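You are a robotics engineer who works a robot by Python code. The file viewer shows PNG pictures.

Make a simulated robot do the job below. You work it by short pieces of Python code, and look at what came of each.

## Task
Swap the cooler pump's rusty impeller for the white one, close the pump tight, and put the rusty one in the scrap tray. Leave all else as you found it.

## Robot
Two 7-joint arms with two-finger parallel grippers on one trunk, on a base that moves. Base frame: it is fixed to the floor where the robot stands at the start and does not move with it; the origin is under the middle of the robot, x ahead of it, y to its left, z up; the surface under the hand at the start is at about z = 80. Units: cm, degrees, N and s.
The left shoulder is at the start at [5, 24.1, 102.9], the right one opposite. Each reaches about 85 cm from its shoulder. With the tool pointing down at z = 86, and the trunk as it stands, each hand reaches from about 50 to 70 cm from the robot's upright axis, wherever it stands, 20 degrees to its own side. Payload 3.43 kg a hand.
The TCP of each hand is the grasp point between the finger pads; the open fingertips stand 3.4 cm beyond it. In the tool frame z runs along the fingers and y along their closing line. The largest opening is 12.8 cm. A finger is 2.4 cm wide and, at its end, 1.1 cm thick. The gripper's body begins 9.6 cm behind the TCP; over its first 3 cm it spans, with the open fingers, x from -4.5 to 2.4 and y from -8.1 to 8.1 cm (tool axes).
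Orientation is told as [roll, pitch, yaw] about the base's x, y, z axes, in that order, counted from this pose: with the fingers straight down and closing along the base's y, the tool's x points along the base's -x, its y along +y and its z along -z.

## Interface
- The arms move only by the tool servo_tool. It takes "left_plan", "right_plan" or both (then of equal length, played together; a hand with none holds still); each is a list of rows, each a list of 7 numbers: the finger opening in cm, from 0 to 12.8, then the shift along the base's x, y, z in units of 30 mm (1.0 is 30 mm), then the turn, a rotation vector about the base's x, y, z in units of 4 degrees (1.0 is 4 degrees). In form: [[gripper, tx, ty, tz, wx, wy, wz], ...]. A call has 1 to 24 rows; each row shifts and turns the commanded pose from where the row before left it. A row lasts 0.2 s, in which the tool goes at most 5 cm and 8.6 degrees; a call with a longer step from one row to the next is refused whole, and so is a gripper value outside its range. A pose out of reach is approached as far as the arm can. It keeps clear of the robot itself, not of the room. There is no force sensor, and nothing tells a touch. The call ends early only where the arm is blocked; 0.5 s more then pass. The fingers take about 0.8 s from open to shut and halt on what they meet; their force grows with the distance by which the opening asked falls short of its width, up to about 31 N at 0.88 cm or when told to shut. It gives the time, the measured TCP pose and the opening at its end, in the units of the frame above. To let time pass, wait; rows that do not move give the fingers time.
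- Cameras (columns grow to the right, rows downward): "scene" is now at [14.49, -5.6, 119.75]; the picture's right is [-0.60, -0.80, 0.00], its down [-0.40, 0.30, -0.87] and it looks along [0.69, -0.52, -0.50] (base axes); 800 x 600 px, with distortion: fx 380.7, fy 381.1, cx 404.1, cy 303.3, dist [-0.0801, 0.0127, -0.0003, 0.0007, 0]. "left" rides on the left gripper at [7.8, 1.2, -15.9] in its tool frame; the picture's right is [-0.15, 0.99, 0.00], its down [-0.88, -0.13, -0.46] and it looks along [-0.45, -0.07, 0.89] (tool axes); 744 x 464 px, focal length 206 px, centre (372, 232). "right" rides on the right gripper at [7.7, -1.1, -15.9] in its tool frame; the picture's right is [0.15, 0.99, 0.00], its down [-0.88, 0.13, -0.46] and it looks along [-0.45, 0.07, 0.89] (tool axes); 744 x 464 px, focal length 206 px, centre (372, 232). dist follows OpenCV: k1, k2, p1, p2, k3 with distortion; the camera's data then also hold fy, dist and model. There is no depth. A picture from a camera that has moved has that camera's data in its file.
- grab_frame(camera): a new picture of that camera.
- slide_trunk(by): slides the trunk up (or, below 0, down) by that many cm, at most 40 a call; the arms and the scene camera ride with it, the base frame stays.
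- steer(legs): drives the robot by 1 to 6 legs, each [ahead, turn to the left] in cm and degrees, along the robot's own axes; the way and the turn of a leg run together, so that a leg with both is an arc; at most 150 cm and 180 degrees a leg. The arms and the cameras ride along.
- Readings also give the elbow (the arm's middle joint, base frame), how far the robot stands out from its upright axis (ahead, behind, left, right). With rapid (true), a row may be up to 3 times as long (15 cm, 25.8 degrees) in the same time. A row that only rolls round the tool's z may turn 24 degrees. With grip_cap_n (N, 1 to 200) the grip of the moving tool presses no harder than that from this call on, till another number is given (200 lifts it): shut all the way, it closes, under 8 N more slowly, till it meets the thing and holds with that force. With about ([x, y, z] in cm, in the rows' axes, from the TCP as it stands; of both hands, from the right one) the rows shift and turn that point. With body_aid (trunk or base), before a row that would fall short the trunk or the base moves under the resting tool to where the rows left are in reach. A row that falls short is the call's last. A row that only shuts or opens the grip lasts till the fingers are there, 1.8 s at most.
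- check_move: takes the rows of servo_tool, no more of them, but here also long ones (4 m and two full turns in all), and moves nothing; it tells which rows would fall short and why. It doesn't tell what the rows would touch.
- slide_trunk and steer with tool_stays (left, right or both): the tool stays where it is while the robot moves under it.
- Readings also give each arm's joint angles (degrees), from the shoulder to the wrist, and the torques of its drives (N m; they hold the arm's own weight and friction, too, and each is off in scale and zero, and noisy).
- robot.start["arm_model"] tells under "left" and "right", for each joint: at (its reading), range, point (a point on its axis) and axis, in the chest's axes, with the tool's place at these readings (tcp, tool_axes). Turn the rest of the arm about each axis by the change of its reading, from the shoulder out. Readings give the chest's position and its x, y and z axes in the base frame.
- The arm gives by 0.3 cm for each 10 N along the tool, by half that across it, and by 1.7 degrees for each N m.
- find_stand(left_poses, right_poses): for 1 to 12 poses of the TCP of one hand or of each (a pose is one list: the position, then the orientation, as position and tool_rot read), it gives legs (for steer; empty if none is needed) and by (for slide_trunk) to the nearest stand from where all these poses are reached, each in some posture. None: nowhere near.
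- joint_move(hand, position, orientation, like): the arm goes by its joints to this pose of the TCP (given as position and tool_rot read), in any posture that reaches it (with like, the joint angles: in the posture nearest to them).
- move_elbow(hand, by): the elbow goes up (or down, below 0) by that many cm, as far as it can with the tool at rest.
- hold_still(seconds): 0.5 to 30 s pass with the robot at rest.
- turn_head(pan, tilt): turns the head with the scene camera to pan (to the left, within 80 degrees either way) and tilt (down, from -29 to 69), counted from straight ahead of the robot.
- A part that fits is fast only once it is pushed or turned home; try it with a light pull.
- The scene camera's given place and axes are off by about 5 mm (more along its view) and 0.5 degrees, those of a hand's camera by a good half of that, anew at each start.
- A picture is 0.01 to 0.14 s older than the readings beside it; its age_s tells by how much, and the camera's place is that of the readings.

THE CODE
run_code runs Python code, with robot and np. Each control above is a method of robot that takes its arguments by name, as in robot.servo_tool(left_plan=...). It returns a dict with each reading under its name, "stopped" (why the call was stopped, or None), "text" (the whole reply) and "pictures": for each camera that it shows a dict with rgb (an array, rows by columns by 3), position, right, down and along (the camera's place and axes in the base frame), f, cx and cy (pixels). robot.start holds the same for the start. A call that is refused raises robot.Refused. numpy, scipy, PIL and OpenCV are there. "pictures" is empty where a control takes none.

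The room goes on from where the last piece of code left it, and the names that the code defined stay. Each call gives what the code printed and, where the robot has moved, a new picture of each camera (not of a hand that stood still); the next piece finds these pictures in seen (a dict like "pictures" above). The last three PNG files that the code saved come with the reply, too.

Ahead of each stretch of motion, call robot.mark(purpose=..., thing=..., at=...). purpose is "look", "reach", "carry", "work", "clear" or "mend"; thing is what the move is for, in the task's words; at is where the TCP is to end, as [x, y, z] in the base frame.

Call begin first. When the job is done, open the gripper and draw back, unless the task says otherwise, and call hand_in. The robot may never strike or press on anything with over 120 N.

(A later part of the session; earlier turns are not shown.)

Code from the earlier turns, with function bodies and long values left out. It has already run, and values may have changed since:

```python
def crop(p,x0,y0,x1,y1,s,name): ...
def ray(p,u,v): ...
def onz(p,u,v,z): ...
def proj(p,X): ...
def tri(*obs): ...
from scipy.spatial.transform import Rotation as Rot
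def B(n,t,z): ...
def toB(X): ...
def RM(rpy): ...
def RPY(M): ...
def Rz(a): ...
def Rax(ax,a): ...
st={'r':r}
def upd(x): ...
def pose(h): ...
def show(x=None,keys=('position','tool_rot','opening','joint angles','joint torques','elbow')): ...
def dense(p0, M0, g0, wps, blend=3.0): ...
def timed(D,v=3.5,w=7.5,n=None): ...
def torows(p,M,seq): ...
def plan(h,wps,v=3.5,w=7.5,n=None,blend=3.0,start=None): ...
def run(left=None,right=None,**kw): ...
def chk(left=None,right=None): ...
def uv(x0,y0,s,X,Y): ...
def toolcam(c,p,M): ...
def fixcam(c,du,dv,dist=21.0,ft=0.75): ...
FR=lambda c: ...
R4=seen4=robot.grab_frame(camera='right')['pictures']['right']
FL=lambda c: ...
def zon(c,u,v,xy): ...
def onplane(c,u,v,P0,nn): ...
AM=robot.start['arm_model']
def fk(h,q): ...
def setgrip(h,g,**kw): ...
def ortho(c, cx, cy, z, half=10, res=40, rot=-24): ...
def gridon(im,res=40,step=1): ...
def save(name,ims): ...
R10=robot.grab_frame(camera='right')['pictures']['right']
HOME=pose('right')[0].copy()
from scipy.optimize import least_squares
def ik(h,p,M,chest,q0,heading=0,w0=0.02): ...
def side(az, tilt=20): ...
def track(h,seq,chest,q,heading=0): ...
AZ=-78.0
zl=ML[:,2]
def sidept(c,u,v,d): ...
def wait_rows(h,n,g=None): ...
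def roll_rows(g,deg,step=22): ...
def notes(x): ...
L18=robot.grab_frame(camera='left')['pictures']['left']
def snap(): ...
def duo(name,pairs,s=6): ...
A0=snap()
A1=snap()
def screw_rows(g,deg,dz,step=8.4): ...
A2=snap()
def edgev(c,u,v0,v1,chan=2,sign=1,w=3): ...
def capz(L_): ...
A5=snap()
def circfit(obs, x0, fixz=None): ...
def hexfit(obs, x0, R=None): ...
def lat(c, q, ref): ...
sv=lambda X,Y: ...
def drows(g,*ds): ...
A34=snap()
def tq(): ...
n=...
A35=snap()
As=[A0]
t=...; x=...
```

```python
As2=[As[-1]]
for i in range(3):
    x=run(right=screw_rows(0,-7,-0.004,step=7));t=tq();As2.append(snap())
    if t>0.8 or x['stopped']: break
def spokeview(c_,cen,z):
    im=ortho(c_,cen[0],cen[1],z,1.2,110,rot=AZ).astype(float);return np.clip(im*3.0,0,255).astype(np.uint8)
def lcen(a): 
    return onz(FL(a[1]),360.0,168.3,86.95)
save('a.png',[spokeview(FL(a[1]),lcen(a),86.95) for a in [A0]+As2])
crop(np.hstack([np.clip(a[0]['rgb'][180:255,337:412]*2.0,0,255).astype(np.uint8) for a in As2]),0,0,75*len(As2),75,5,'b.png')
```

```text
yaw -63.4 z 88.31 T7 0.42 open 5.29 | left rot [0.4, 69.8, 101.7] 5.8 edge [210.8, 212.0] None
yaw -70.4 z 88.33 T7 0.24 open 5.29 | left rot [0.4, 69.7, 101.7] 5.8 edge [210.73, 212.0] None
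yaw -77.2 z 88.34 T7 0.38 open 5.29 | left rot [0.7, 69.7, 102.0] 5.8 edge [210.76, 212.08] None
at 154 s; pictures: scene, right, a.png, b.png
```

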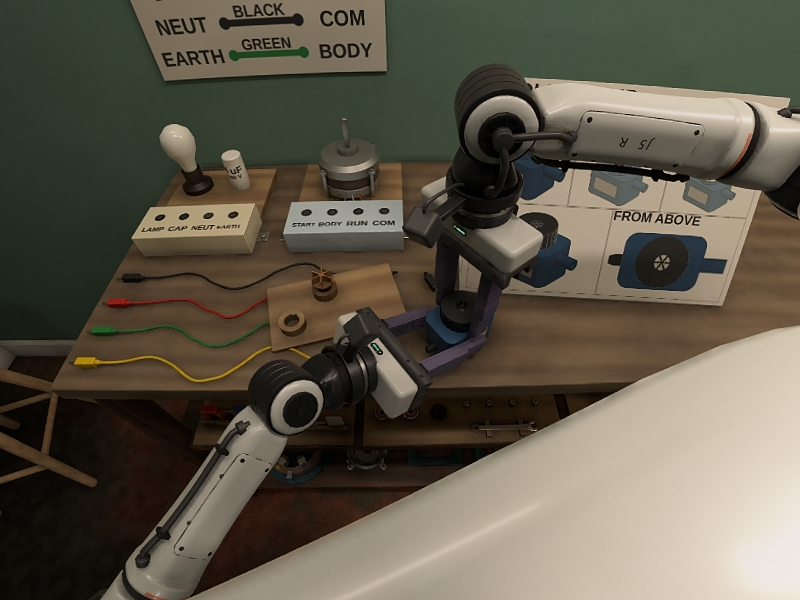

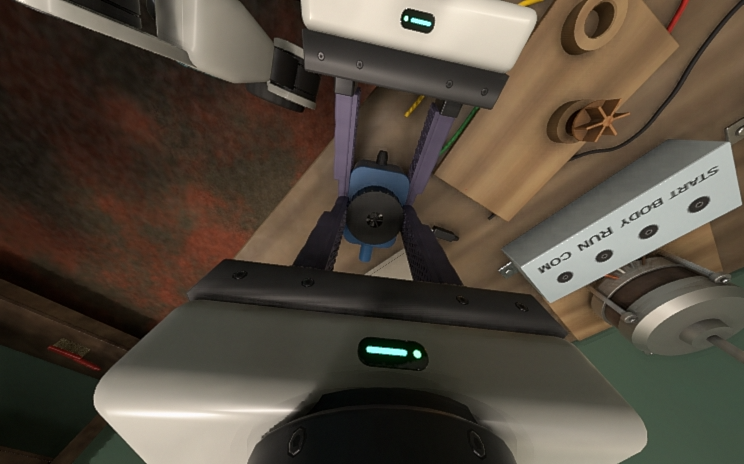

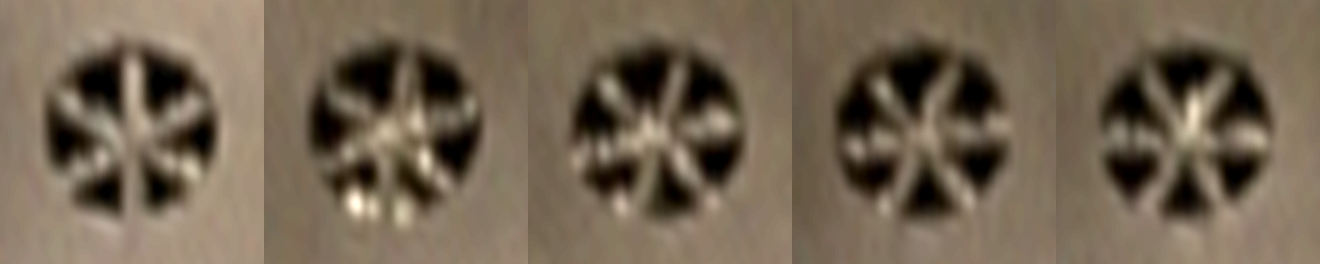

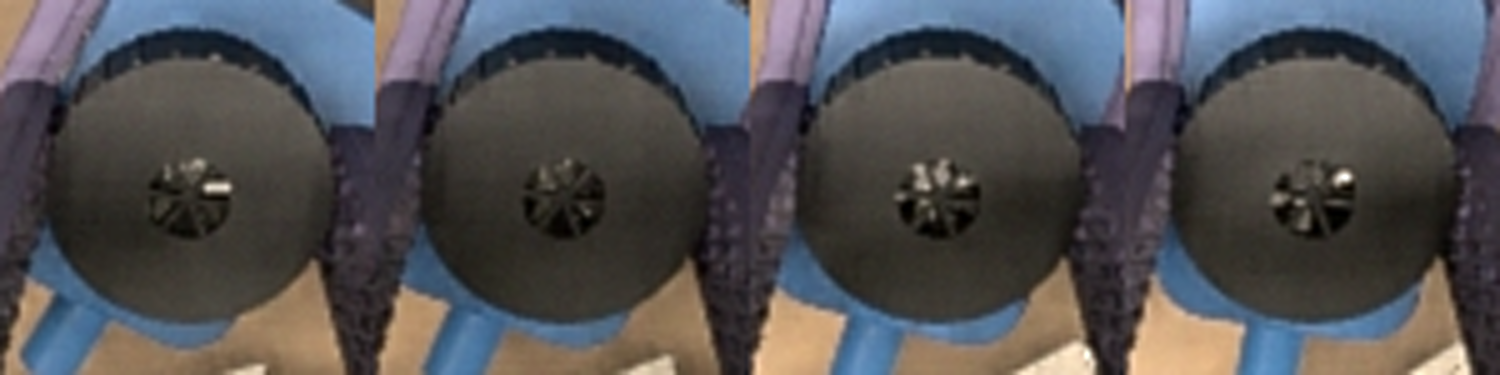

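```python
def caph(L_):
    a=np.mean([edgev(L_,u,204,218,2,1,1) for u in range(350,378,3)]);b=np.mean([edgev(L_,u,221,233,2,-1,1) for u in range(352,384,3)])
    g=L_['rgb'][160:177,347:374].astype(float).mean(2);w=np.clip(np.median(g[[0,-1]])*0.75-g,0,None)
    return round(a,2),round(b,2),round(b-a,2)
print('orig',caph(L18),caph(A0[1]),'45',caph(A1[1]),'180',caph(A2[1]),'495',caph(A5[1]))
print('back 600',caph(A34[1]),[caph(a[1]) for a in As[2:]+As2[1:]])
print('now',[caph(robot.grab_frame(camera='left')['pictures']['left']) for _ in range(3)])
```

```text
orig (np.float64(211.11), np.float64(226.32), np.float64(15.21)) (np.float64(211.11), np.float64(226.31), np.float64(15.2)) 45 (np.float64(210.81), np.float64(226.26), np.float64(15.44)) 180 (np.float64(210.0), np.float64(226.27), np.float64(16.26)) 495 (np.float64(209.22), np.float64(226.24), np.float64(17.01))
back 600 (np.float64(210.5), np.float64(226.42), np.float64(15.92)) [(np.float64(211.08), np.float64(226.58), np.float64(15.5)), (np.float64(211.15), np.float64(226.57), np.float64(15.42)), (np.float64(211.27), np.float64(226.68), np.float64(15.41)), (np.float64(211.34), np.float64(226.72), np.float64(15.37)), (np.float64(211.35), np.float64(226.72), np.float64(15.37)), (np.float64(211.38), np.float64(226.73), np.float64(15.36))]
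now [(np.float64(211.38), np.float64(226.73), np.float64(15.36)), (np.float64(211.41), np.float64(226.76), np.float64(15.35)), (np.float64(211.39), np.float64(226.74), np.float64(15.35))]
at 154 s; pictures: none, as the robot has not moved
```

```python
As3=[As2[-1]]
for i,a_ in enumerate((18,8,7,7,7)):
    x=run(right=screw_rows(0,-a_,-0.005,step=7));t=tq();As3.append(snap());print('   ',caph(As3[-1][1]))
    if t>0.75 or x['stopped']: break
save('a.png',[spokeview(FL(a[1]),lcen(a),86.95) for a in As3])
crop(np.hstack([np.clip(a[0]['rgb'][180:255,337:412]*2.0,0,255).astype(np.uint8) for a in As3]),0,0,75*len(As3),75,4,'b.png')
```

```text
yaw -95.6 z 88.31 T7 0.57 open 5.21 | left rot [0.6, 69.7, 102.0] 5.8 edge [210.8, 212.13] None
    (np.float64(211.44), np.float64(226.75), np.float64(15.31))
yaw -101.9 z 88.33 T7 1.2 open 5.16 | left rot [0.6, 69.6, 100.7] 5.8 edge [210.79, 212.15] None
    (np.float64(211.45), np.float64(226.77), np.float64(15.33))
at 156 s; pictures: scene, right, a.png, b.png
```

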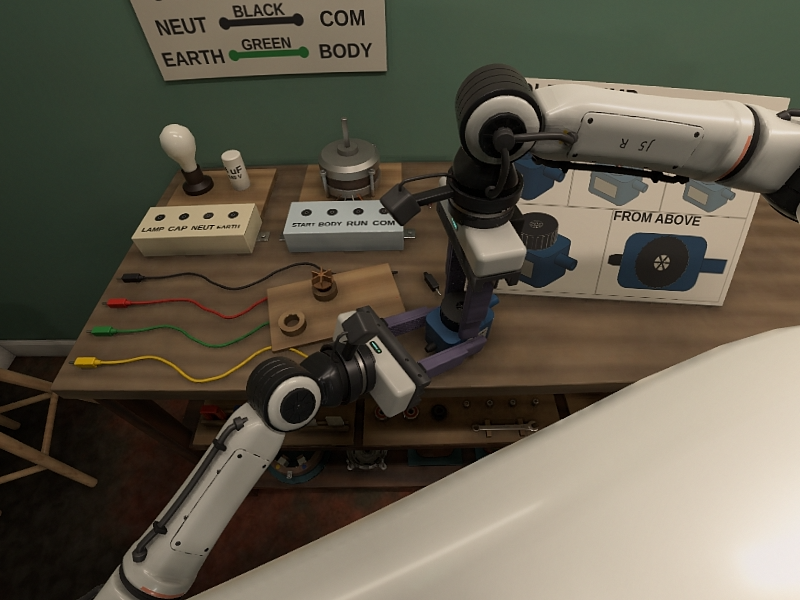

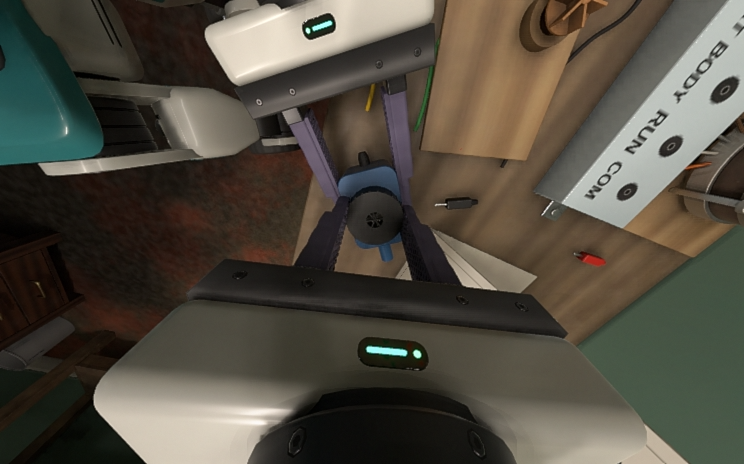

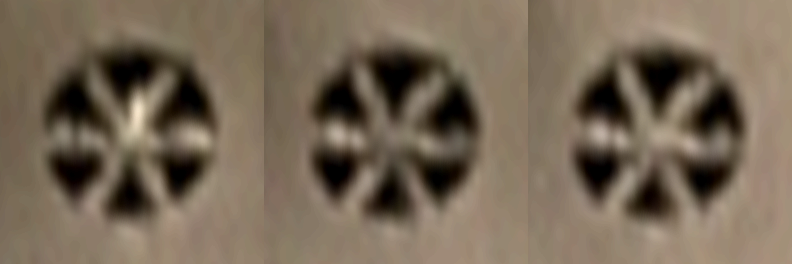

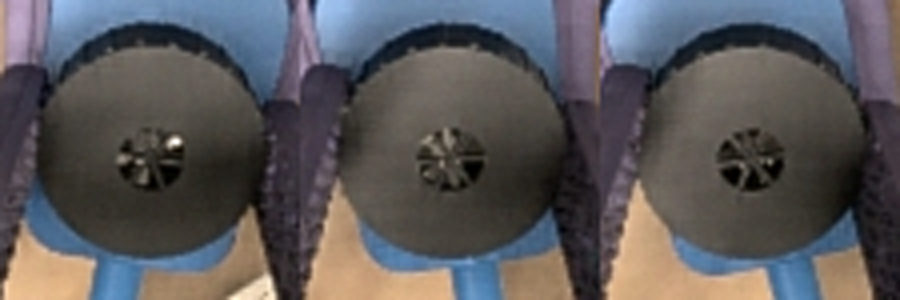

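```python
ch=np.array(st['r']['chest position'])
def card_clear(pts):
    a,b=B(66.8,-8,106.4),B(63.3,-49.4,106.4);s=np.linspace(0,1,60)[:,None];E=a+(b-a)*s
    out=[]
    for i,j in((1,3),(3,5)):
        S_=pts[i]+(pts[j]-pts[i])*s;out.append(round(float(np.linalg.norm(S_[:,None]-E[None],axis=2).min()),1))
    return out
for cz in(112.5,122.5):
  for j3 in(-85,-110,-130,-143):
    q0=np.array([100,35,j3,58,-70,75,-10.])
    lo,hi=np.array(AM['right']['range']).T
    c_=np.array([10.9,0,cz])
    def f(q):
        a,b,_=fk('right',q);return np.r_[a+c_-HOME,np.degrees(Rot.from_matrix(b@RM([0,0,-112]).T).as_rotvec()),q[2]-j3]
    s=least_squares(f,q0,bounds=(lo,hi));pts=fk('right',s.x)[2]+c_
    print(cz,s.x.round(0),round(np.abs(s.fun).max(),2),'elbow',toB(pts[3]),card_clear(pts))
print('as fetched',card_clear(fk('right',[-64.8,143.6,18.5,58,-37,61.3,-74.4])[2]+[10.96,0,112.64]))
pl,Ml=pose('left')
LUP=np.array([42.0,-3.0,101.0])
ll=plan('left',[(pl-7*zl,None,8.0),(pl-13*zl+[0,0,3],None,7.0),(LUP,RM([0,0,12]),4.6)],v=2.4,w=8.3,blend=2);print(len(ll));chk(left=ll[:24])
q=track('left',timed(dense(pl,Ml,0,[(pl-13*zl+[0,0,3],None,7.0),(LUP,RM([0,0,12]),4.6)]))[::3],ch,np.array(st['r']['left_joint angles']))
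```

```text
112.5 [ 83.  52. -85.  58. -93.  87. -62.] 0.0 elbow [ 52.6  -28.25 110.22] [13.0, 3.1]
112.5 [  96.   51. -110.   58.  -78.   79.  -63.] 0.0 elbow [ 52.85 -27.79 114.02] [14.4, 5.0]
112.5 [ 105.   47. -130.   58.  -65.   72.  -65.] 0.0 elbow [ 53.05 -26.51 117.08] [16.2, 6.4]
112.5 [ 110.   43. -143.   58.  -55.   68.  -68.] 0.0 elbow [ 53.17 -25.1  119.04] [17.5, 7.2]
122.5 [ 73.  47. -85.  50. -94.  76. -65.] 0.0 elbow [ 52.69 -26.43 115.95] [15.7, 5.9]
122.5 [  84.   46. -110.   50.  -77.   69.  -66.] 0.0 elbow [ 53.53 -25.71 119.34] [17.5, 7.4]
122.5 [  92.   43. -130.   50.  -62.   62.  -69.] 0.0 elbow [ 54.16 -24.24 121.94] [19.2, 8.4]
122.5 [  96.   40. -143.   50.  -50.   58.  -72.] 0.0 elbow [ 54.53 -22.79 123.49] [20.3, 9.0]
as fetched [19.6, 8.1]
21
every row is in reach
[ 22.   7. -55. 101.  51. -43. 151.] 0.0 21 elb [18. 26. 84.] tcp [ 37. -21.  83.]
[ 21.  19. -49. 119.  56. -50. 157.] 0.0 15 elb [17. 33. 85.] tcp [ 36. -13.  88.]
[ 32.  24. -46. 121.  69. -63. 150.] 0.0 22 elb [22. 35. 89.] tcp [36. -9. 92.]
[ 48.  21. -48. 113.  80. -79. 139.] 0.0 31 elb [28. 34. 94.] tcp [37. -7. 94.]
[ 62.  15. -51. 104.  85. -93. 127.] 0.0 22 elb [33. 31. 99.] tcp [39. -6. 96.]
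[  74.    9.  -56.   95.   87. -105.  114.] 0.0 10 elb [ 35.  27. 105.] tcp [40. -5. 98.]
[  83.    4.  -61.   88.   86. -114.  100.] 0.0 1 elb [ 36.  24. 110.] tcp [ 41.  -3. 100.]
at 156 s; pictures: scene
```

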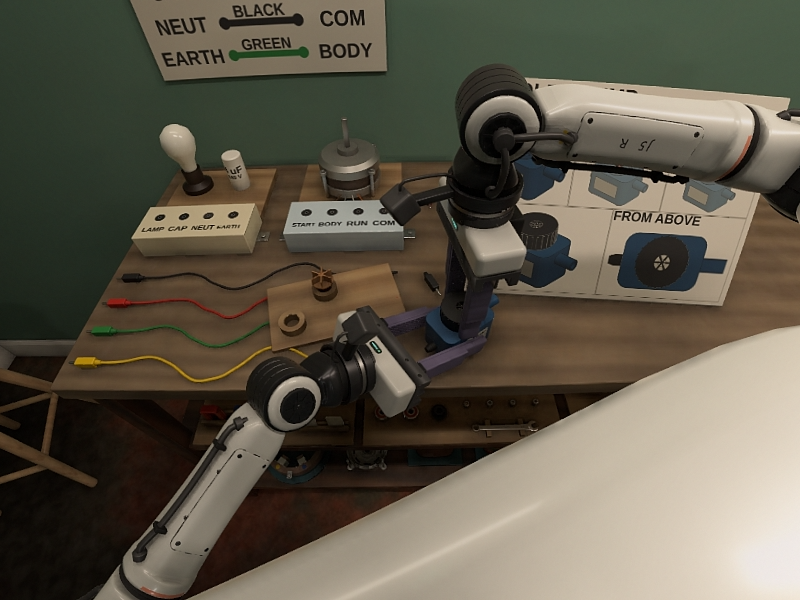

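```python
robot.mark(purpose="clear",thing="pump's cap and body",at=[44,2,98])
setgrip('right',7.8)
A36=snap();print('free cap',caph(A36[1]))
setgrip('left',8.0);show()
pl,Ml=pose('left');p,M=pose('right')
LUP=np.array([44.0,2.0,98.0])
ll=plan('left',[(pl-7*zl,None,8.0),(pl-12*zl+[0,0,3],None,7.0),(LUP,RM([0,0,-18]),4.6)],v=2.6,w=8.4,blend=2)
R37=robot.grab_frame(camera='right')['pictures']['right'];crop(R37,335,180,415,260,12,'a.png')
print(len(ll));chk(left=ll[:24])
```

```text
free cap (np.float64(211.45), np.float64(226.73), np.float64(15.29))
t 157.7 stopped None | base [0.04, 0.18, 0.0] chest [0.35, -0.03, 112.48]
  left position=[37.63, -21.5, 82.78] tool_rot=[0.3, 69.9, 102.4] opening=8.01 joint angles=[20.9, 4.5, -55.2, 99.3, 47.7, -41.5, 152.4] joint torques=[7.62, -4.92, 3.06, 5.78, 0.4, 0.89, -0.03] elbow=[17.45, 24.97, 83.88] B [43.12 -4.34 82.78]
  right position=[38.05, -23.2, 88.54] tool_rot=[-0.1, 0.0, -104.1] opening=7.78 joint angles=[80.4, 57.6, -79.7, 122.5, -93.2, 94.7, -11.7] joint torques=[9.96, 0.91, 5.31, 0.16, 0.01, 0.04, 0.08] elbow=[23.08, -49.14, 109.68] B [44.2  -5.72 88.54]
23
every row is in reach
at 158 s; pictures: scene, right, left, a.png
```

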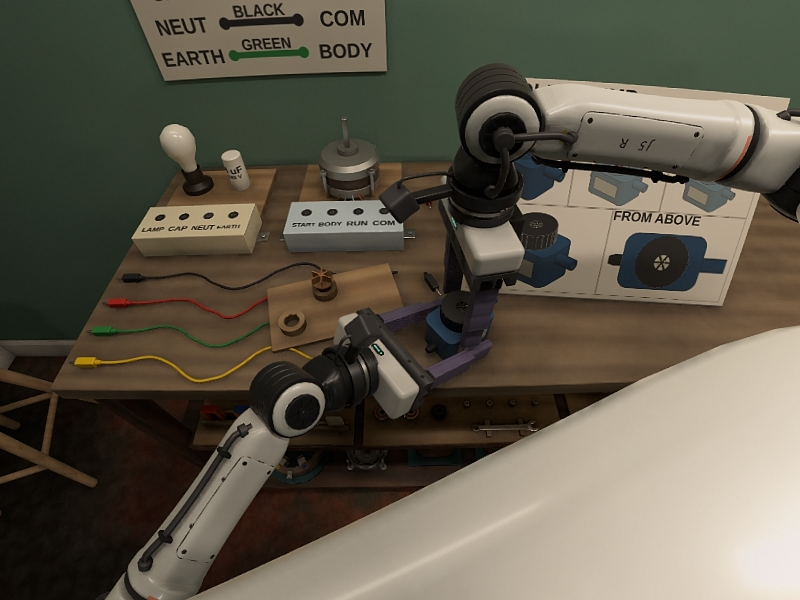

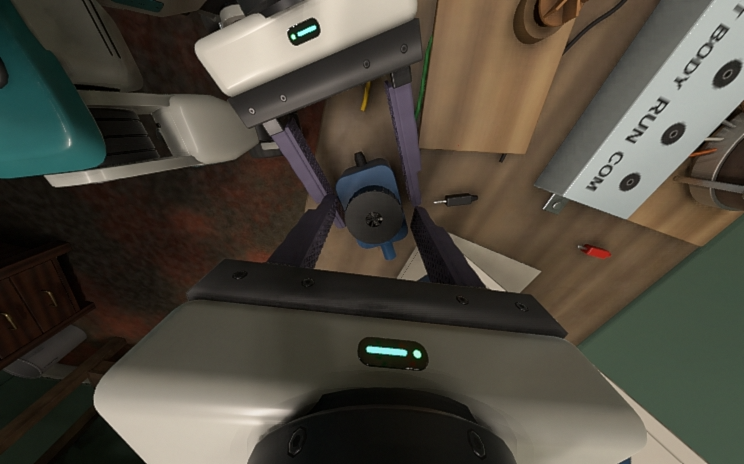

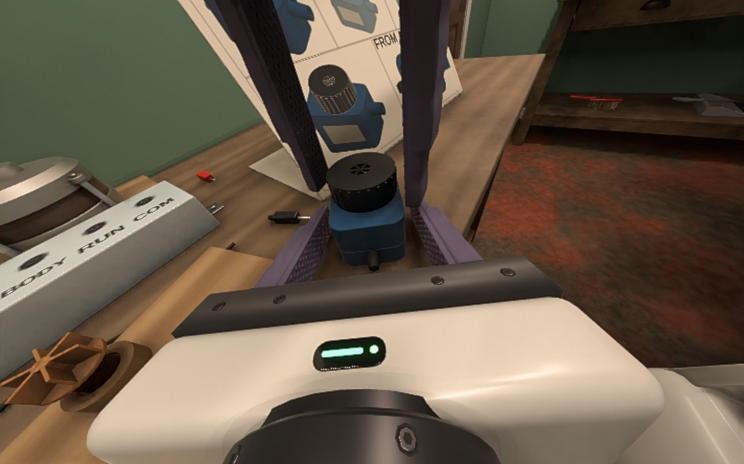

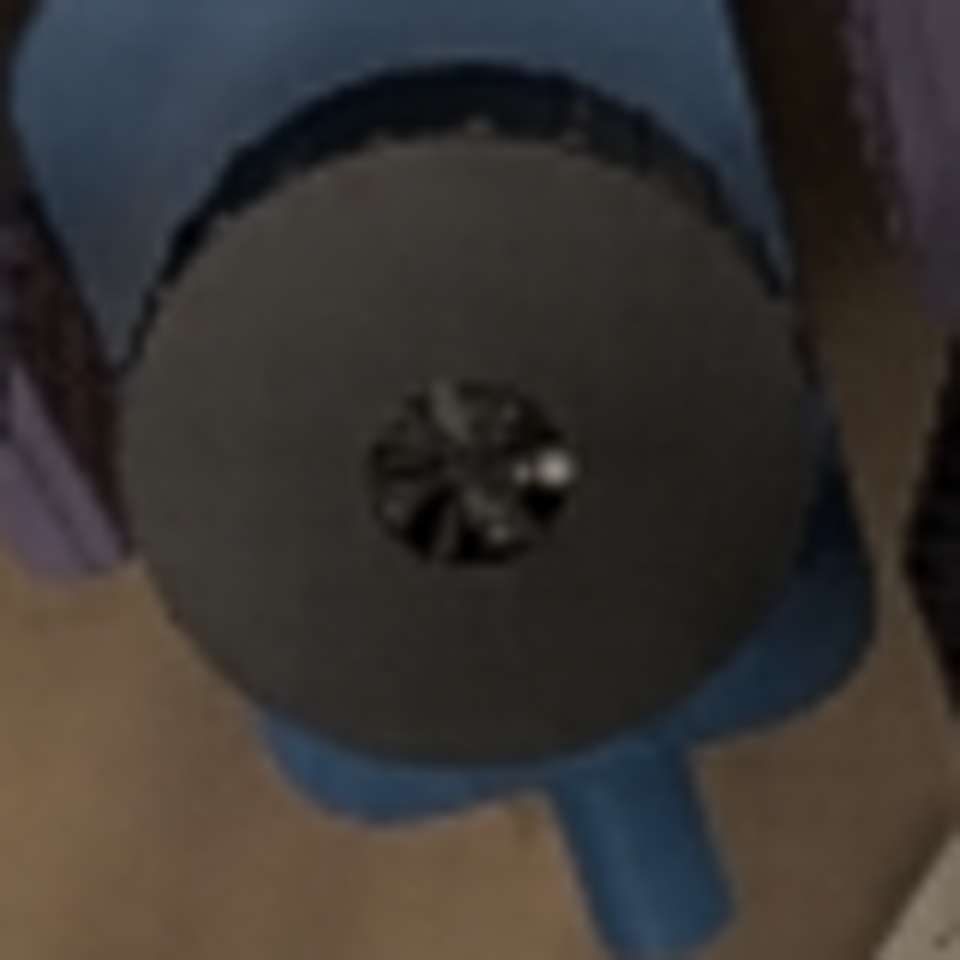

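```python
p,M=pose('right')
tg=np.array([38.0,-23.3,85.6])
rr=wait_rows('right',4)+plan('right',[([tg[0],tg[1],88.6],RM([0,0,-78]),8.0),(tg,None,None)],v=1.0,w=7,blend=0.3)
robot.mark(purpose="reach",thing="cooler pump (to put it back)",at=list(tg))
x=run(left=ll,right=rr);show();notes(x)
R38=robot.grab_frame(camera='right')['pictures']['right']
crop(np.hstack([R10['rgb'][140:280,315:435],R38['rgb'][140:280,315:435]]),0,0,240,140,6,'a.png')
```

```text
t 163.1 stopped None | base [0.04, 0.18, 0.0] chest [0.09, 0.04, 112.14]
  left position=[43.94, 2.07, 97.94] tool_rot=[0.2, -0.1, -18.2] opening=4.68 joint angles=[95.2, 15.2, -79.6, 91.5, 95.3, -101.6, 59.2] joint torques=[13.47, -0.62, 7.22, -0.4, 0.0, -0.12, 0.03] elbow=[35.4, 30.54, 115.46] B [39.3  19.76 97.94]
  right position=[38.03, -23.27, 85.41] tool_rot=[-0.1, -0.1, -78.2] opening=7.99 joint angles=[78.9, 57.9, -83.4, 122.1, -96.6, 90.8, -38.0] joint torques=[9.3, 1.13, 5.29, 0.45, 0.0, 0.04, 0.08] elbow=[22.84, -49.4, 108.87] B [44.21 -5.79 85.41]
["left joints allow a turn about the tool's z of: [230.0, -110.0]", "right joints allow a turn about the tool's z of: [210.0, -130.0]"]
at 163 s; pictures: scene, right, left, a.png
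```

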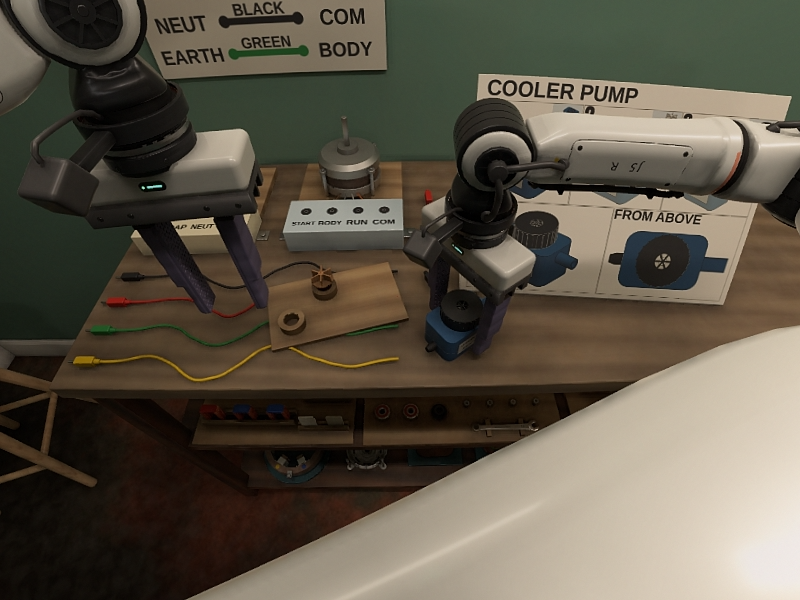

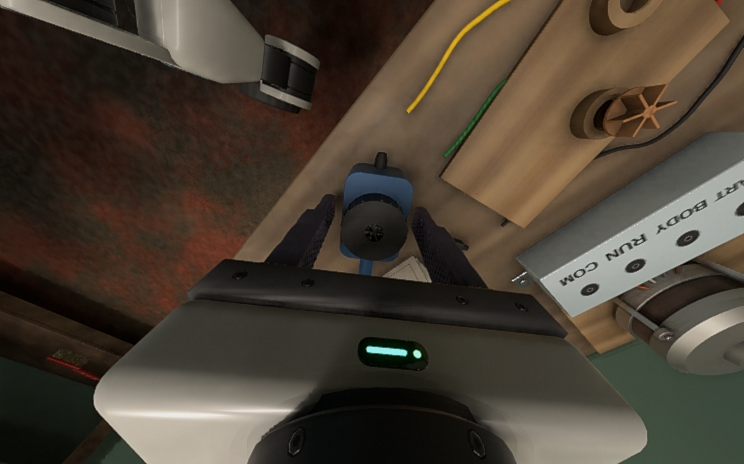

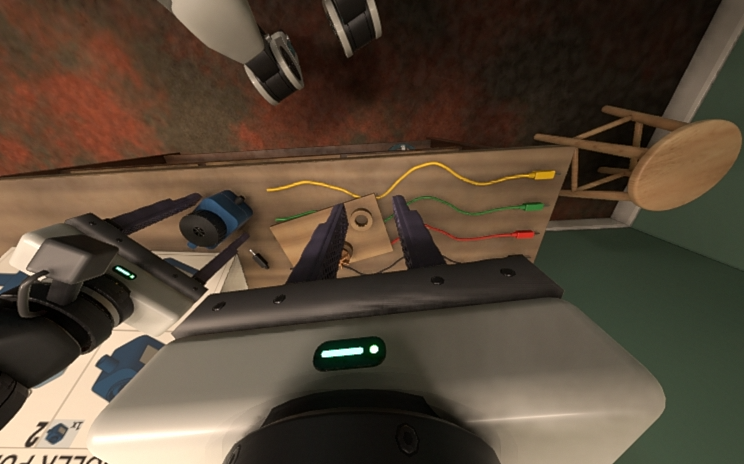

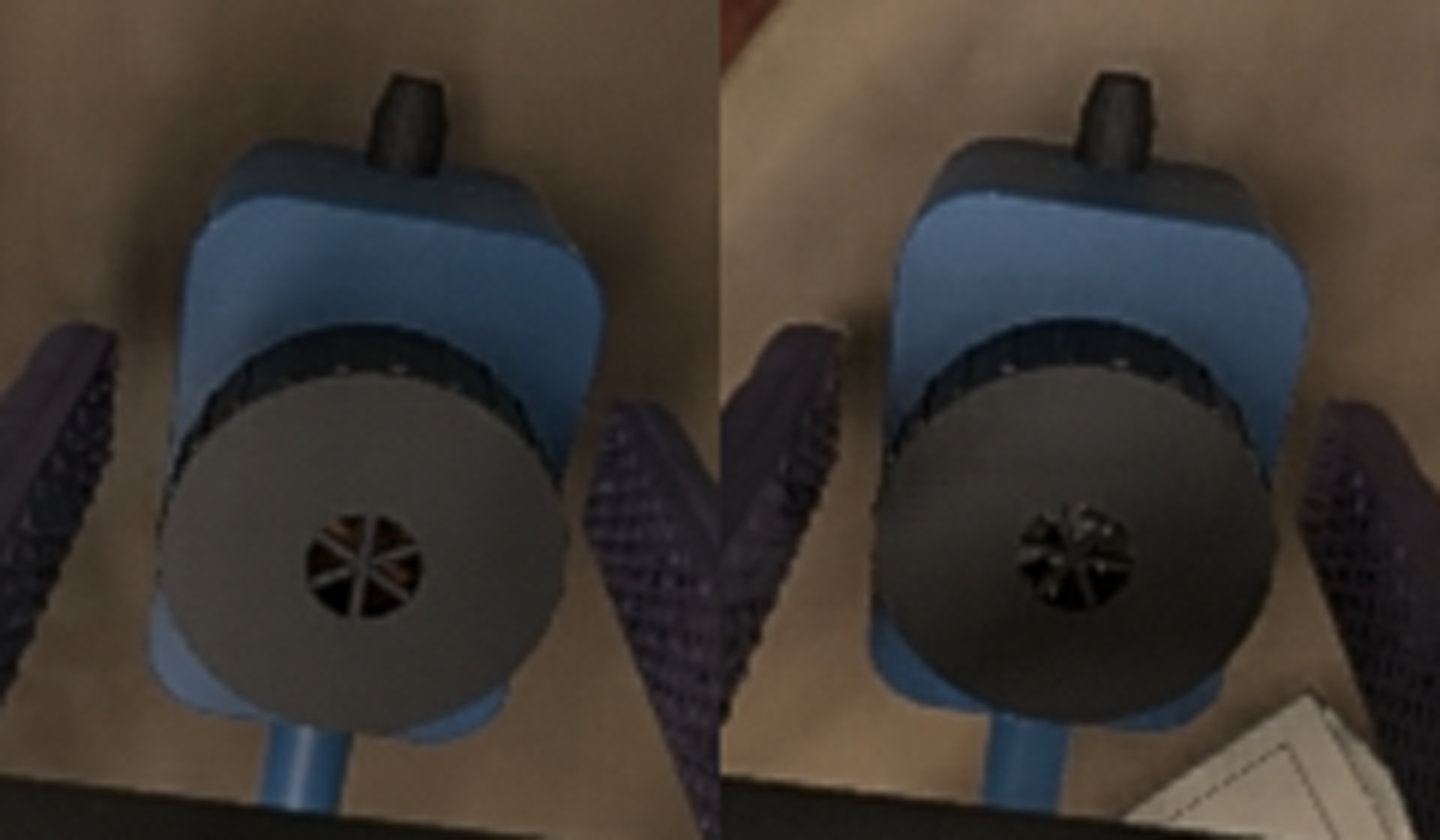

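```python
setgrip('right',0);show()
GZ=pose('right')[0][2]
R39=robot.grab_frame(camera='right')['pictures']['right']
robot.mark(purpose="carry",thing="cooler pump (back to its place)",at=list(B(50,-17,115.5)))
upd(robot.slide_trunk(by=10));show()
rr=plan('right',[(B(50,-17,115.5),RM([0,0,-112]),None)],v=3.0);chk(right=rr)
R40=robot.grab_frame(camera='right')['pictures']['right']
crop(np.hstack([R39['rgb'][140:280,315:435],R40['rgb'][140:280,315:435]]),0,0,240,140,5,'a.png')
```

```text
t 164.5 stopped None | base [0.04, 0.18, 0.0] chest [0.08, 0.02, 112.14]
  left position=[43.92, 2.03, 97.94] tool_rot=[0.2, -0.1, -18.2] opening=4.68 joint angles=[95.2, 15.1, -79.6, 91.5, 95.3, -101.6, 59.2] joint torques=[13.27, -0.1, 7.04, -0.34, 0.0, -0.12, -0.01] elbow=[35.53, 30.47, 115.31] B [39.3  19.72 97.94]
  right position=[37.97, -23.29, 85.43] tool_rot=[-0.2, -0.1, -78.2] opening=5.77 joint angles=[78.8, 57.8, -83.4, 122.1, -96.5, 90.9, -38.0] joint torques=[10.0, 0.25, 5.77, 0.64, -0.04, -0.57, 0.09] elbow=[23.11, -49.28, 109.0] B [44.16 -5.83 85.43]
t 166.4 stopped None | base [0.04, 0.18, 0.0] chest [0.28, -0.06, 122.17]
  left position=[44.04, 2.13, 107.97] tool_rot=[0.2, -0.1, -18.2] opening=4.68 joint angles=[95.6, 15.3, -80.0, 91.6, 95.7, -101.2, 59.1] joint torques=[13.59, -0.55, 7.45, -0.71, 0.13, -0.23, -0.03] elbow=[35.67, 30.22, 125.52] B [ 39.37  19.86 107.97]
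  right position=[38.03, -23.41, 95.52] tool_rot=[-0.2, -0.1, -78.2] opening=5.77 joint angles=[78.6, 57.7, -83.1, 122.2, -96.6, 91.1, -37.9] joint torques=[11.49, 0.9, 6.71, 0.67, 0.1, 0.12, 0.04] elbow=[23.21, -49.1, 118.79] B [44.26 -5.92 95.52]
every row is in reach
at 166 s; pictures: scene, right, left, a.png
```

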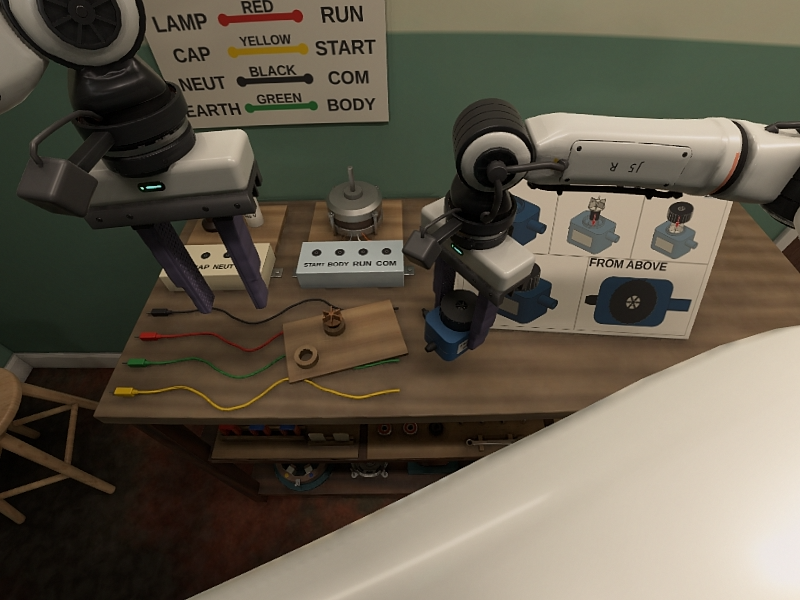

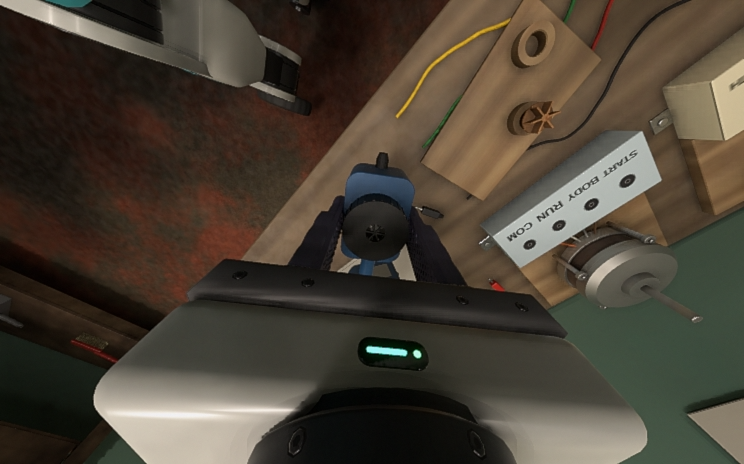

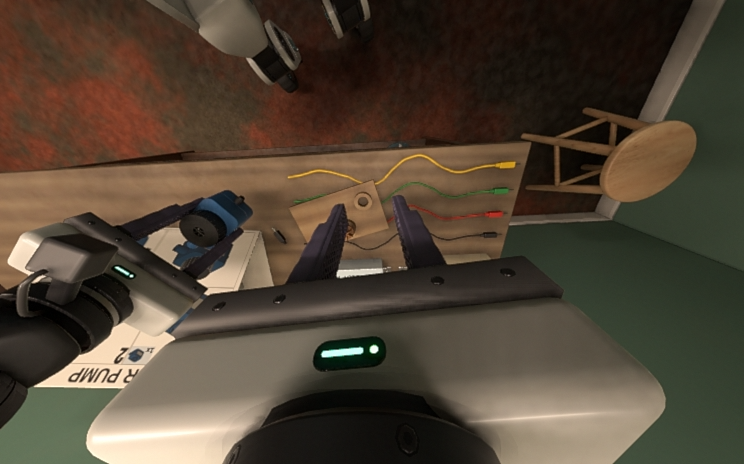

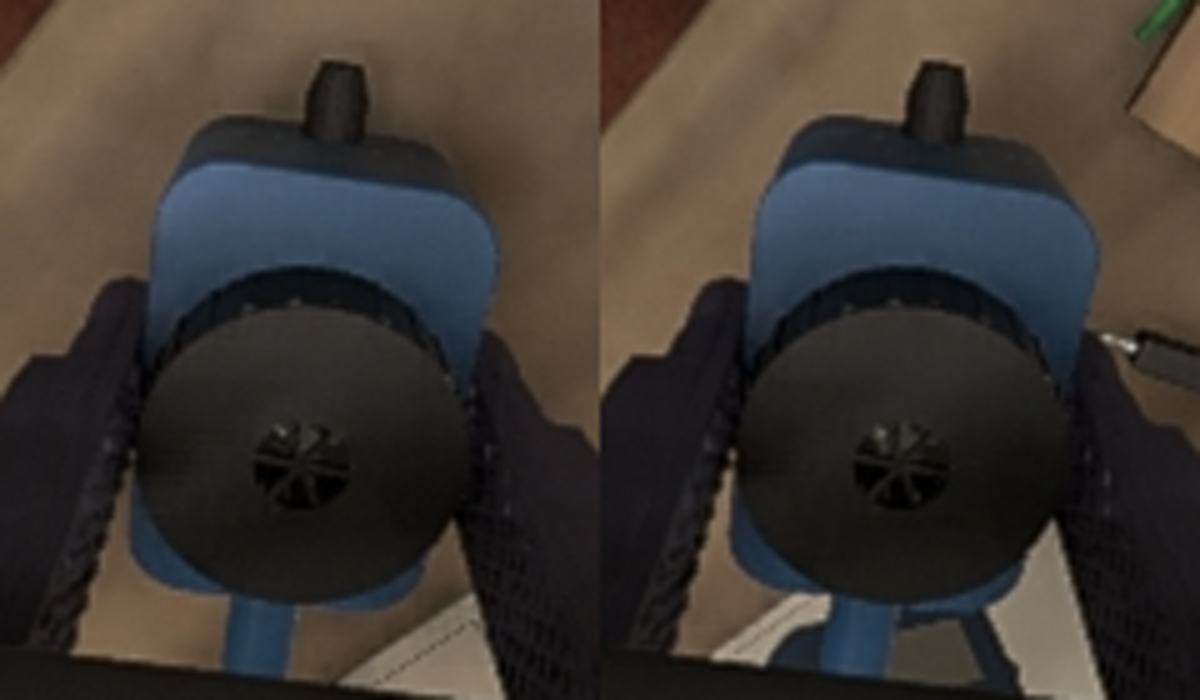

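```python
x=run(right=rr);show();notes(x)
if abs(x['right_position'][2]-115.5)<1:
    robot.mark(purpose="carry",thing="cooler pump (back to its place)",at=list(B(50,-17,115.5)+[10,0,0]))
    upd(robot.steer(legs=[[10,0]]));show()
    robot.mark(purpose="look",thing="card and the pump's place",at=list(pose('right')[0]))
    upd(robot.turn_head(pan=-30,tilt=38))
```

```text
t 168.7 stopped None | base [0.04, 0.18, 0.0] chest [0.2, -0.07, 122.55]
  left position=[44.0, 2.11, 108.0] tool_rot=[0.2, -0.1, -18.2] opening=4.68 joint angles=[95.2, 15.4, -80.3, 91.8, 95.4, -100.9, 59.2] joint torques=[13.67, 0.01, 7.29, -0.56, 0.04, -0.17, 0.0] elbow=[35.59, 30.82, 125.89] B [ 39.34  19.82 108.  ]
  right position=[38.78, -35.67, 115.56] tool_rot=[0.6, 0.1, -112.0] opening=5.77 joint angles=[100.8, 69.3, -71.2, 108.3, -76.8, 115.6, -25.4] joint torques=[10.11, -1.84, 6.15, -1.17, -0.04, 0.03, 0.11] elbow=[17.4, -52.51, 125.48] B [ 49.94 -16.81 115.56]
["right joints allow a turn about the tool's z of: [200.0, -140.0]"]
t 170.2 stopped None | base [10.37, -0.03, -0.0] chest [10.24, 0.02, 122.55]
  left position=[53.95, 2.11, 107.91] tool_rot=[0.2, 0.0, -18.2] opening=4.68 joint angles=[95.3, 15.4, -80.3, 91.8, 95.4, -100.9, 59.2] joint torques=[13.66, 0.22, 7.19, -0.55, 0.06, -0.13, -0.05] elbow=[45.39, 30.56, 125.73] B [ 48.43  23.87 107.91]
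  right position=[48.83, -35.68, 115.39] tool_rot=[0.6, 0.0, -111.9] opening=5.77 joint angles=[100.7, 69.2, -71.2, 108.4, -76.8, 115.5, -25.4] joint torques=[10.07, -1.59, 6.01, -1.69, 0.09, 0.13, 0.04] elbow=[27.63, -52.3, 125.55] B [ 59.12 -12.73 115.39]
at 171 s; pictures: scene, right, left
```

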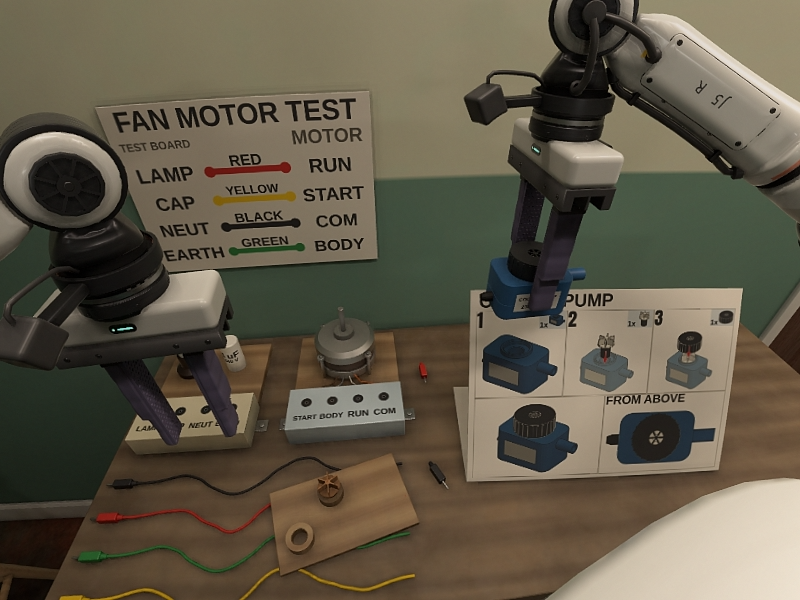

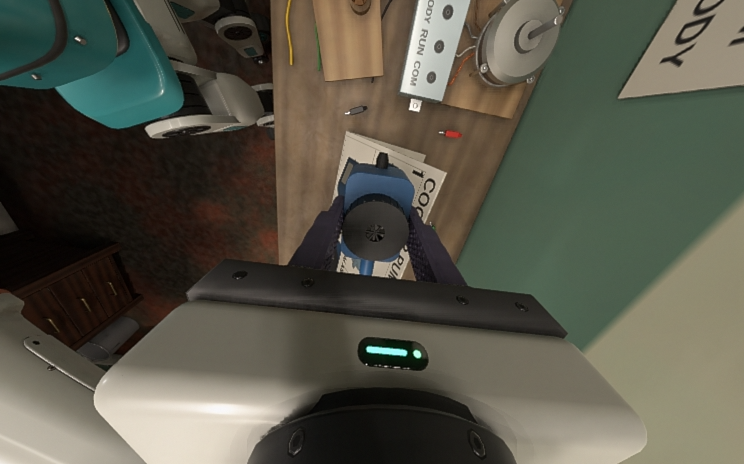

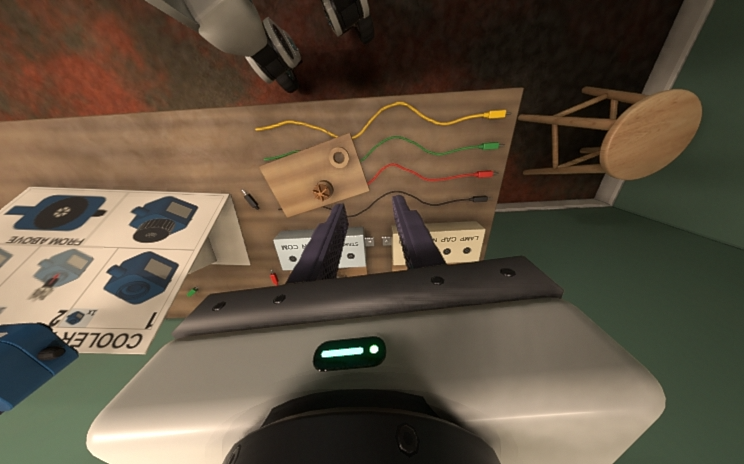

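```python
L41=seen['left']
ru=onz(FL(L41),320.5,192.5,84.9);print(ru)
HP=np.array([66.25,-46.25,0])
rr=plan('right',[(B(77.5,-15.2,115.4),RM([0,0,-112]),None),(HP+[0,0,108],None,None),(HP+[0,0,101],None,None)],v=3.0,blend=2.0)
ll=plan('left',[([53.3,-8.87,99],None,None),([53.3,-8.87,91.5],None,4.4)],n=len(rr),blend=3)
chk(left=ll,right=rr)
q=pose('right')[0].copy();o=[]
for r_ in rr: q=q+np.array(r_[1:4])*3;o.append(toB(q)[[0,2]])
print(np.array(o).T)
robot.mark(purpose="carry",thing="cooler pump (back to its place)",at=list(HP+[0,0,101]))
x=run(left=ll,right=rr);show();notes(x)
x=st['r'];print(card_clear(fk('right',x['right_joint angles'])[2]+x['chest position']))
```

```text
[53.19 -8.14 84.9 ]
every row is in reach
[[ 60.11  62.28  65.16  68.05  70.93  73.82  76.67  78.14  78.84  79.29
   79.33  79.33  79.33]
 [115.42 115.42 115.41 115.41 115.41 115.4  115.17 112.81 109.98 107.11
  104.2  102.02 101.  ]]
t 174.9 stopped None | base [10.42, -0.03, -0.0] chest [10.16, 0.05, 122.73]
  left position=[53.16, -8.83, 91.69] tool_rot=[0.3, 0.1, -18.3] opening=4.48 joint angles=[80.7, -3.5, -92.4, 75.5, 81.2, -86.2, 61.4] joint torques=[13.56, -1.16, 6.97, 1.0, -0.04, -0.13, 0.01] elbow=[45.65, 20.17, 117.71] B [52.16 13.56 91.69]
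  right position=[66.15, -46.19, 101.16] tool_rot=[0.3, 0.2, -111.9] opening=5.77 joint angles=[92.9, 51.4, -91.3, 56.9, -89.0, 91.6, -62.7] joint torques=[16.29, 0.04, 5.89, -0.12, 0.02, 0.04, 0.1] elbow=[35.79, -46.97, 123.58] B [ 79.22 -15.29 101.16]
["left joints allow a turn about the tool's z of: [230.0, -110.0]", "right joints allow a turn about the tool's z of: [230.0, -110.0]"]
[21.7, 17.8]
at 175 s; pictures: scene, right, left
```

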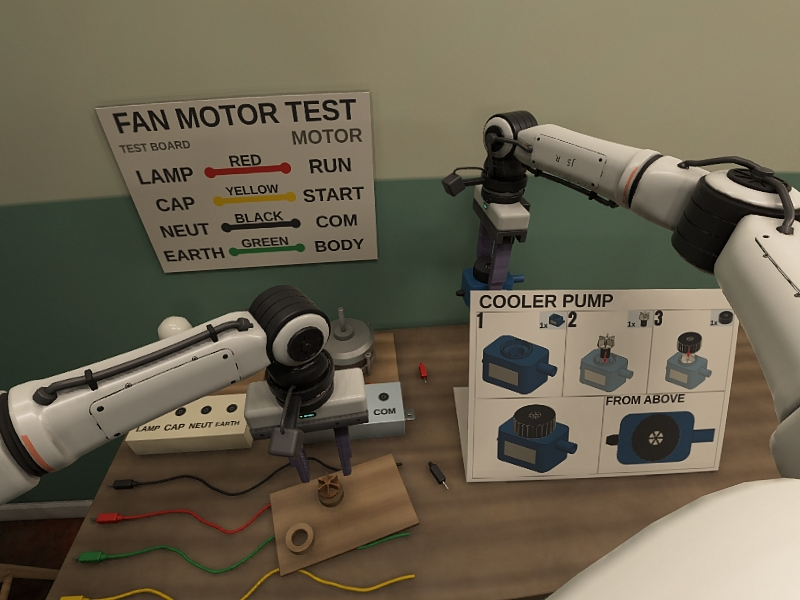

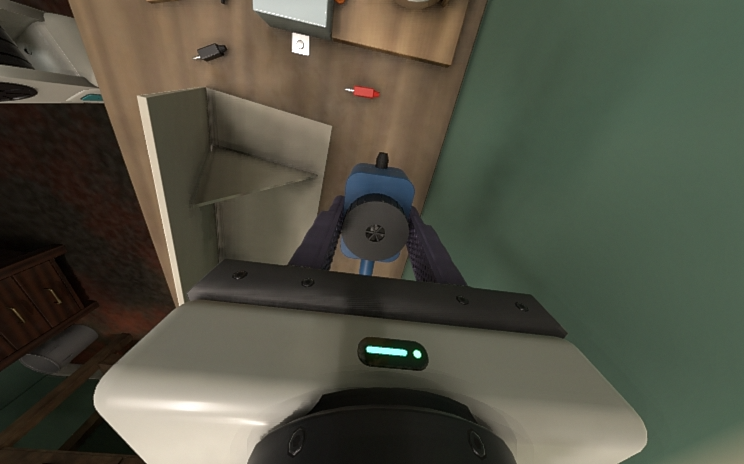

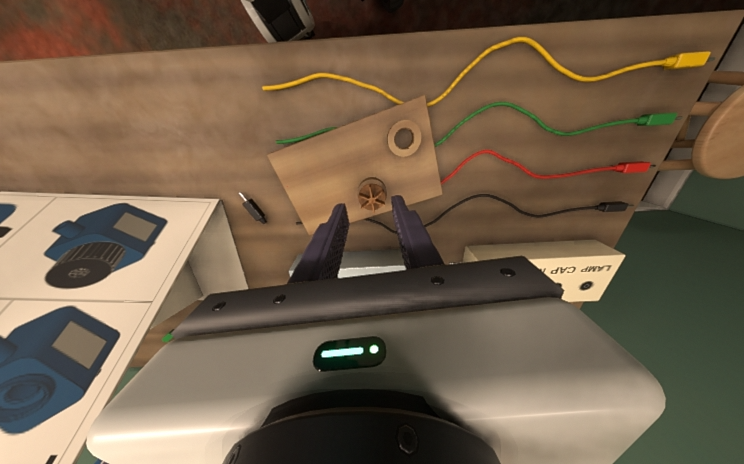

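```python
R42=seen['right'];L42=seen['left']
print('foot',onz(FR(R4),*uv(300,90,6,186,224),80.3),onz(FR(R42),332.3,126.3,80.3))
def blob(c,box,fn):
    x0,y0,x1,y1=box;im=c['rgb'][y0:y1,x0:x1].astype(float);w=fn(im);yy,xx=np.mgrid[y0:y1,x0:x1]
    return (w*xx).sum()/w.sum()+0.5,(w*yy).sum()/w.sum()+0.5
red=lambda im:(im[...,0]>1.9*im[...,1])&(im[...,0]>100)
print('red',onz(FR(R4),*blob(R4,(340,75,395,110),red),80.8),onz(FR(R42),*blob(R42,(340,75,395,110),red),80.8))
robot.mark(purpose="carry",thing="cooler pump (elbow up, clear of the card)",at=list(pose('right')[0]))
x=upd(robot.move_elbow(hand='right',by=9));show()
print(card_clear(fk('right',x['right_joint angles'])[2]+x['chest position']))
```

```text
foot [ 61.49 -37.32  80.3 ] [ 61.62 -37.39  80.3 ]
red [ 67.79 -34.36  80.8 ] [ 67.87 -34.35  80.8 ]
t 176.4 stopped None | base [10.42, -0.03, -0.0] chest [10.29, 0.13, 122.33]
  left position=[53.17, -8.82, 91.71] tool_rot=[0.3, 0.1, -18.3] opening=4.48 joint angles=[81.7, -3.5, -93.1, 75.6, 82.4, -85.7, 61.5] joint torques=[13.06, -1.34, 6.9, 0.8, 0.0, -0.1, 0.01] elbow=[45.64, 20.35, 117.94] B [52.16 13.57 91.71]
  right position=[66.34, -46.26, 101.17] tool_rot=[0.2, 0.2, -111.9] opening=5.77 joint angles=[115.9, 43.8, -140.7, 56.7, -56.0, 75.4, -67.9] joint torques=[15.6, -3.81, 4.79, -4.31, -0.09, 0.1, 0.12] elbow=[37.0, -44.82, 131.34] B [ 79.42 -15.28 101.17]
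[28.1, 20.9]
at 176 s; pictures: scene
```

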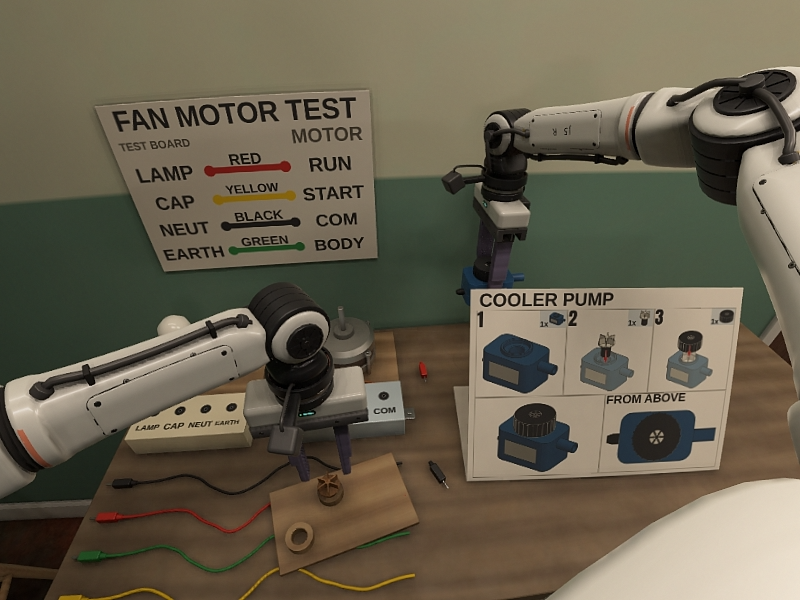

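```python
rr=plan('right',[([66.3,-46.27,89.5],RM([0,0,-112]),None)],v=2.6);chk(right=rr)
robot.mark(purpose="carry",thing="cooler pump (back to its place)",at=[66.3,-46.27,85.4])
x=run(right=rr);show();notes(x)
print(card_clear(fk('right',x['right_joint angles'])[2]+x['chest position']))
L43=robot.grab_frame(camera='left')['pictures']['left'];crop(L43,340,165,410,235,13,'a.png')
```

```text
every row is in reach
t 178.3 stopped None | base [10.42, -0.03, -0.0] chest [10.22, 0.02, 122.14]
  left position=[53.18, -8.83, 91.7] tool_rot=[0.3, 0.1, -18.3] opening=4.48 joint angles=[81.8, -3.5, -93.0, 75.7, 82.5, -85.8, 61.5] joint torques=[13.07, -1.81, 6.91, 0.55, 0.02, -0.15, -0.02] elbow=[45.64, 20.35, 117.94] B [52.17 13.56 91.7 ]
  right position=[66.07, -46.38, 89.44] tool_rot=[0.0, 0.0, -112.0] opening=5.77 joint angles=[95.8, 46.1, -124.8, 53.4, -67.3, 68.6, -66.3] joint torques=[15.95, -1.19, 4.89, -3.28, 0.1, -0.01, 0.03] elbow=[37.6, -45.56, 123.43] B [ 79.22 -15.5   89.44]
["right joints allow a turn about the tool's z of: [240.0, -100.0]"]
[20.8, 11.1]
at 178 s; pictures: scene, right, a.png
```

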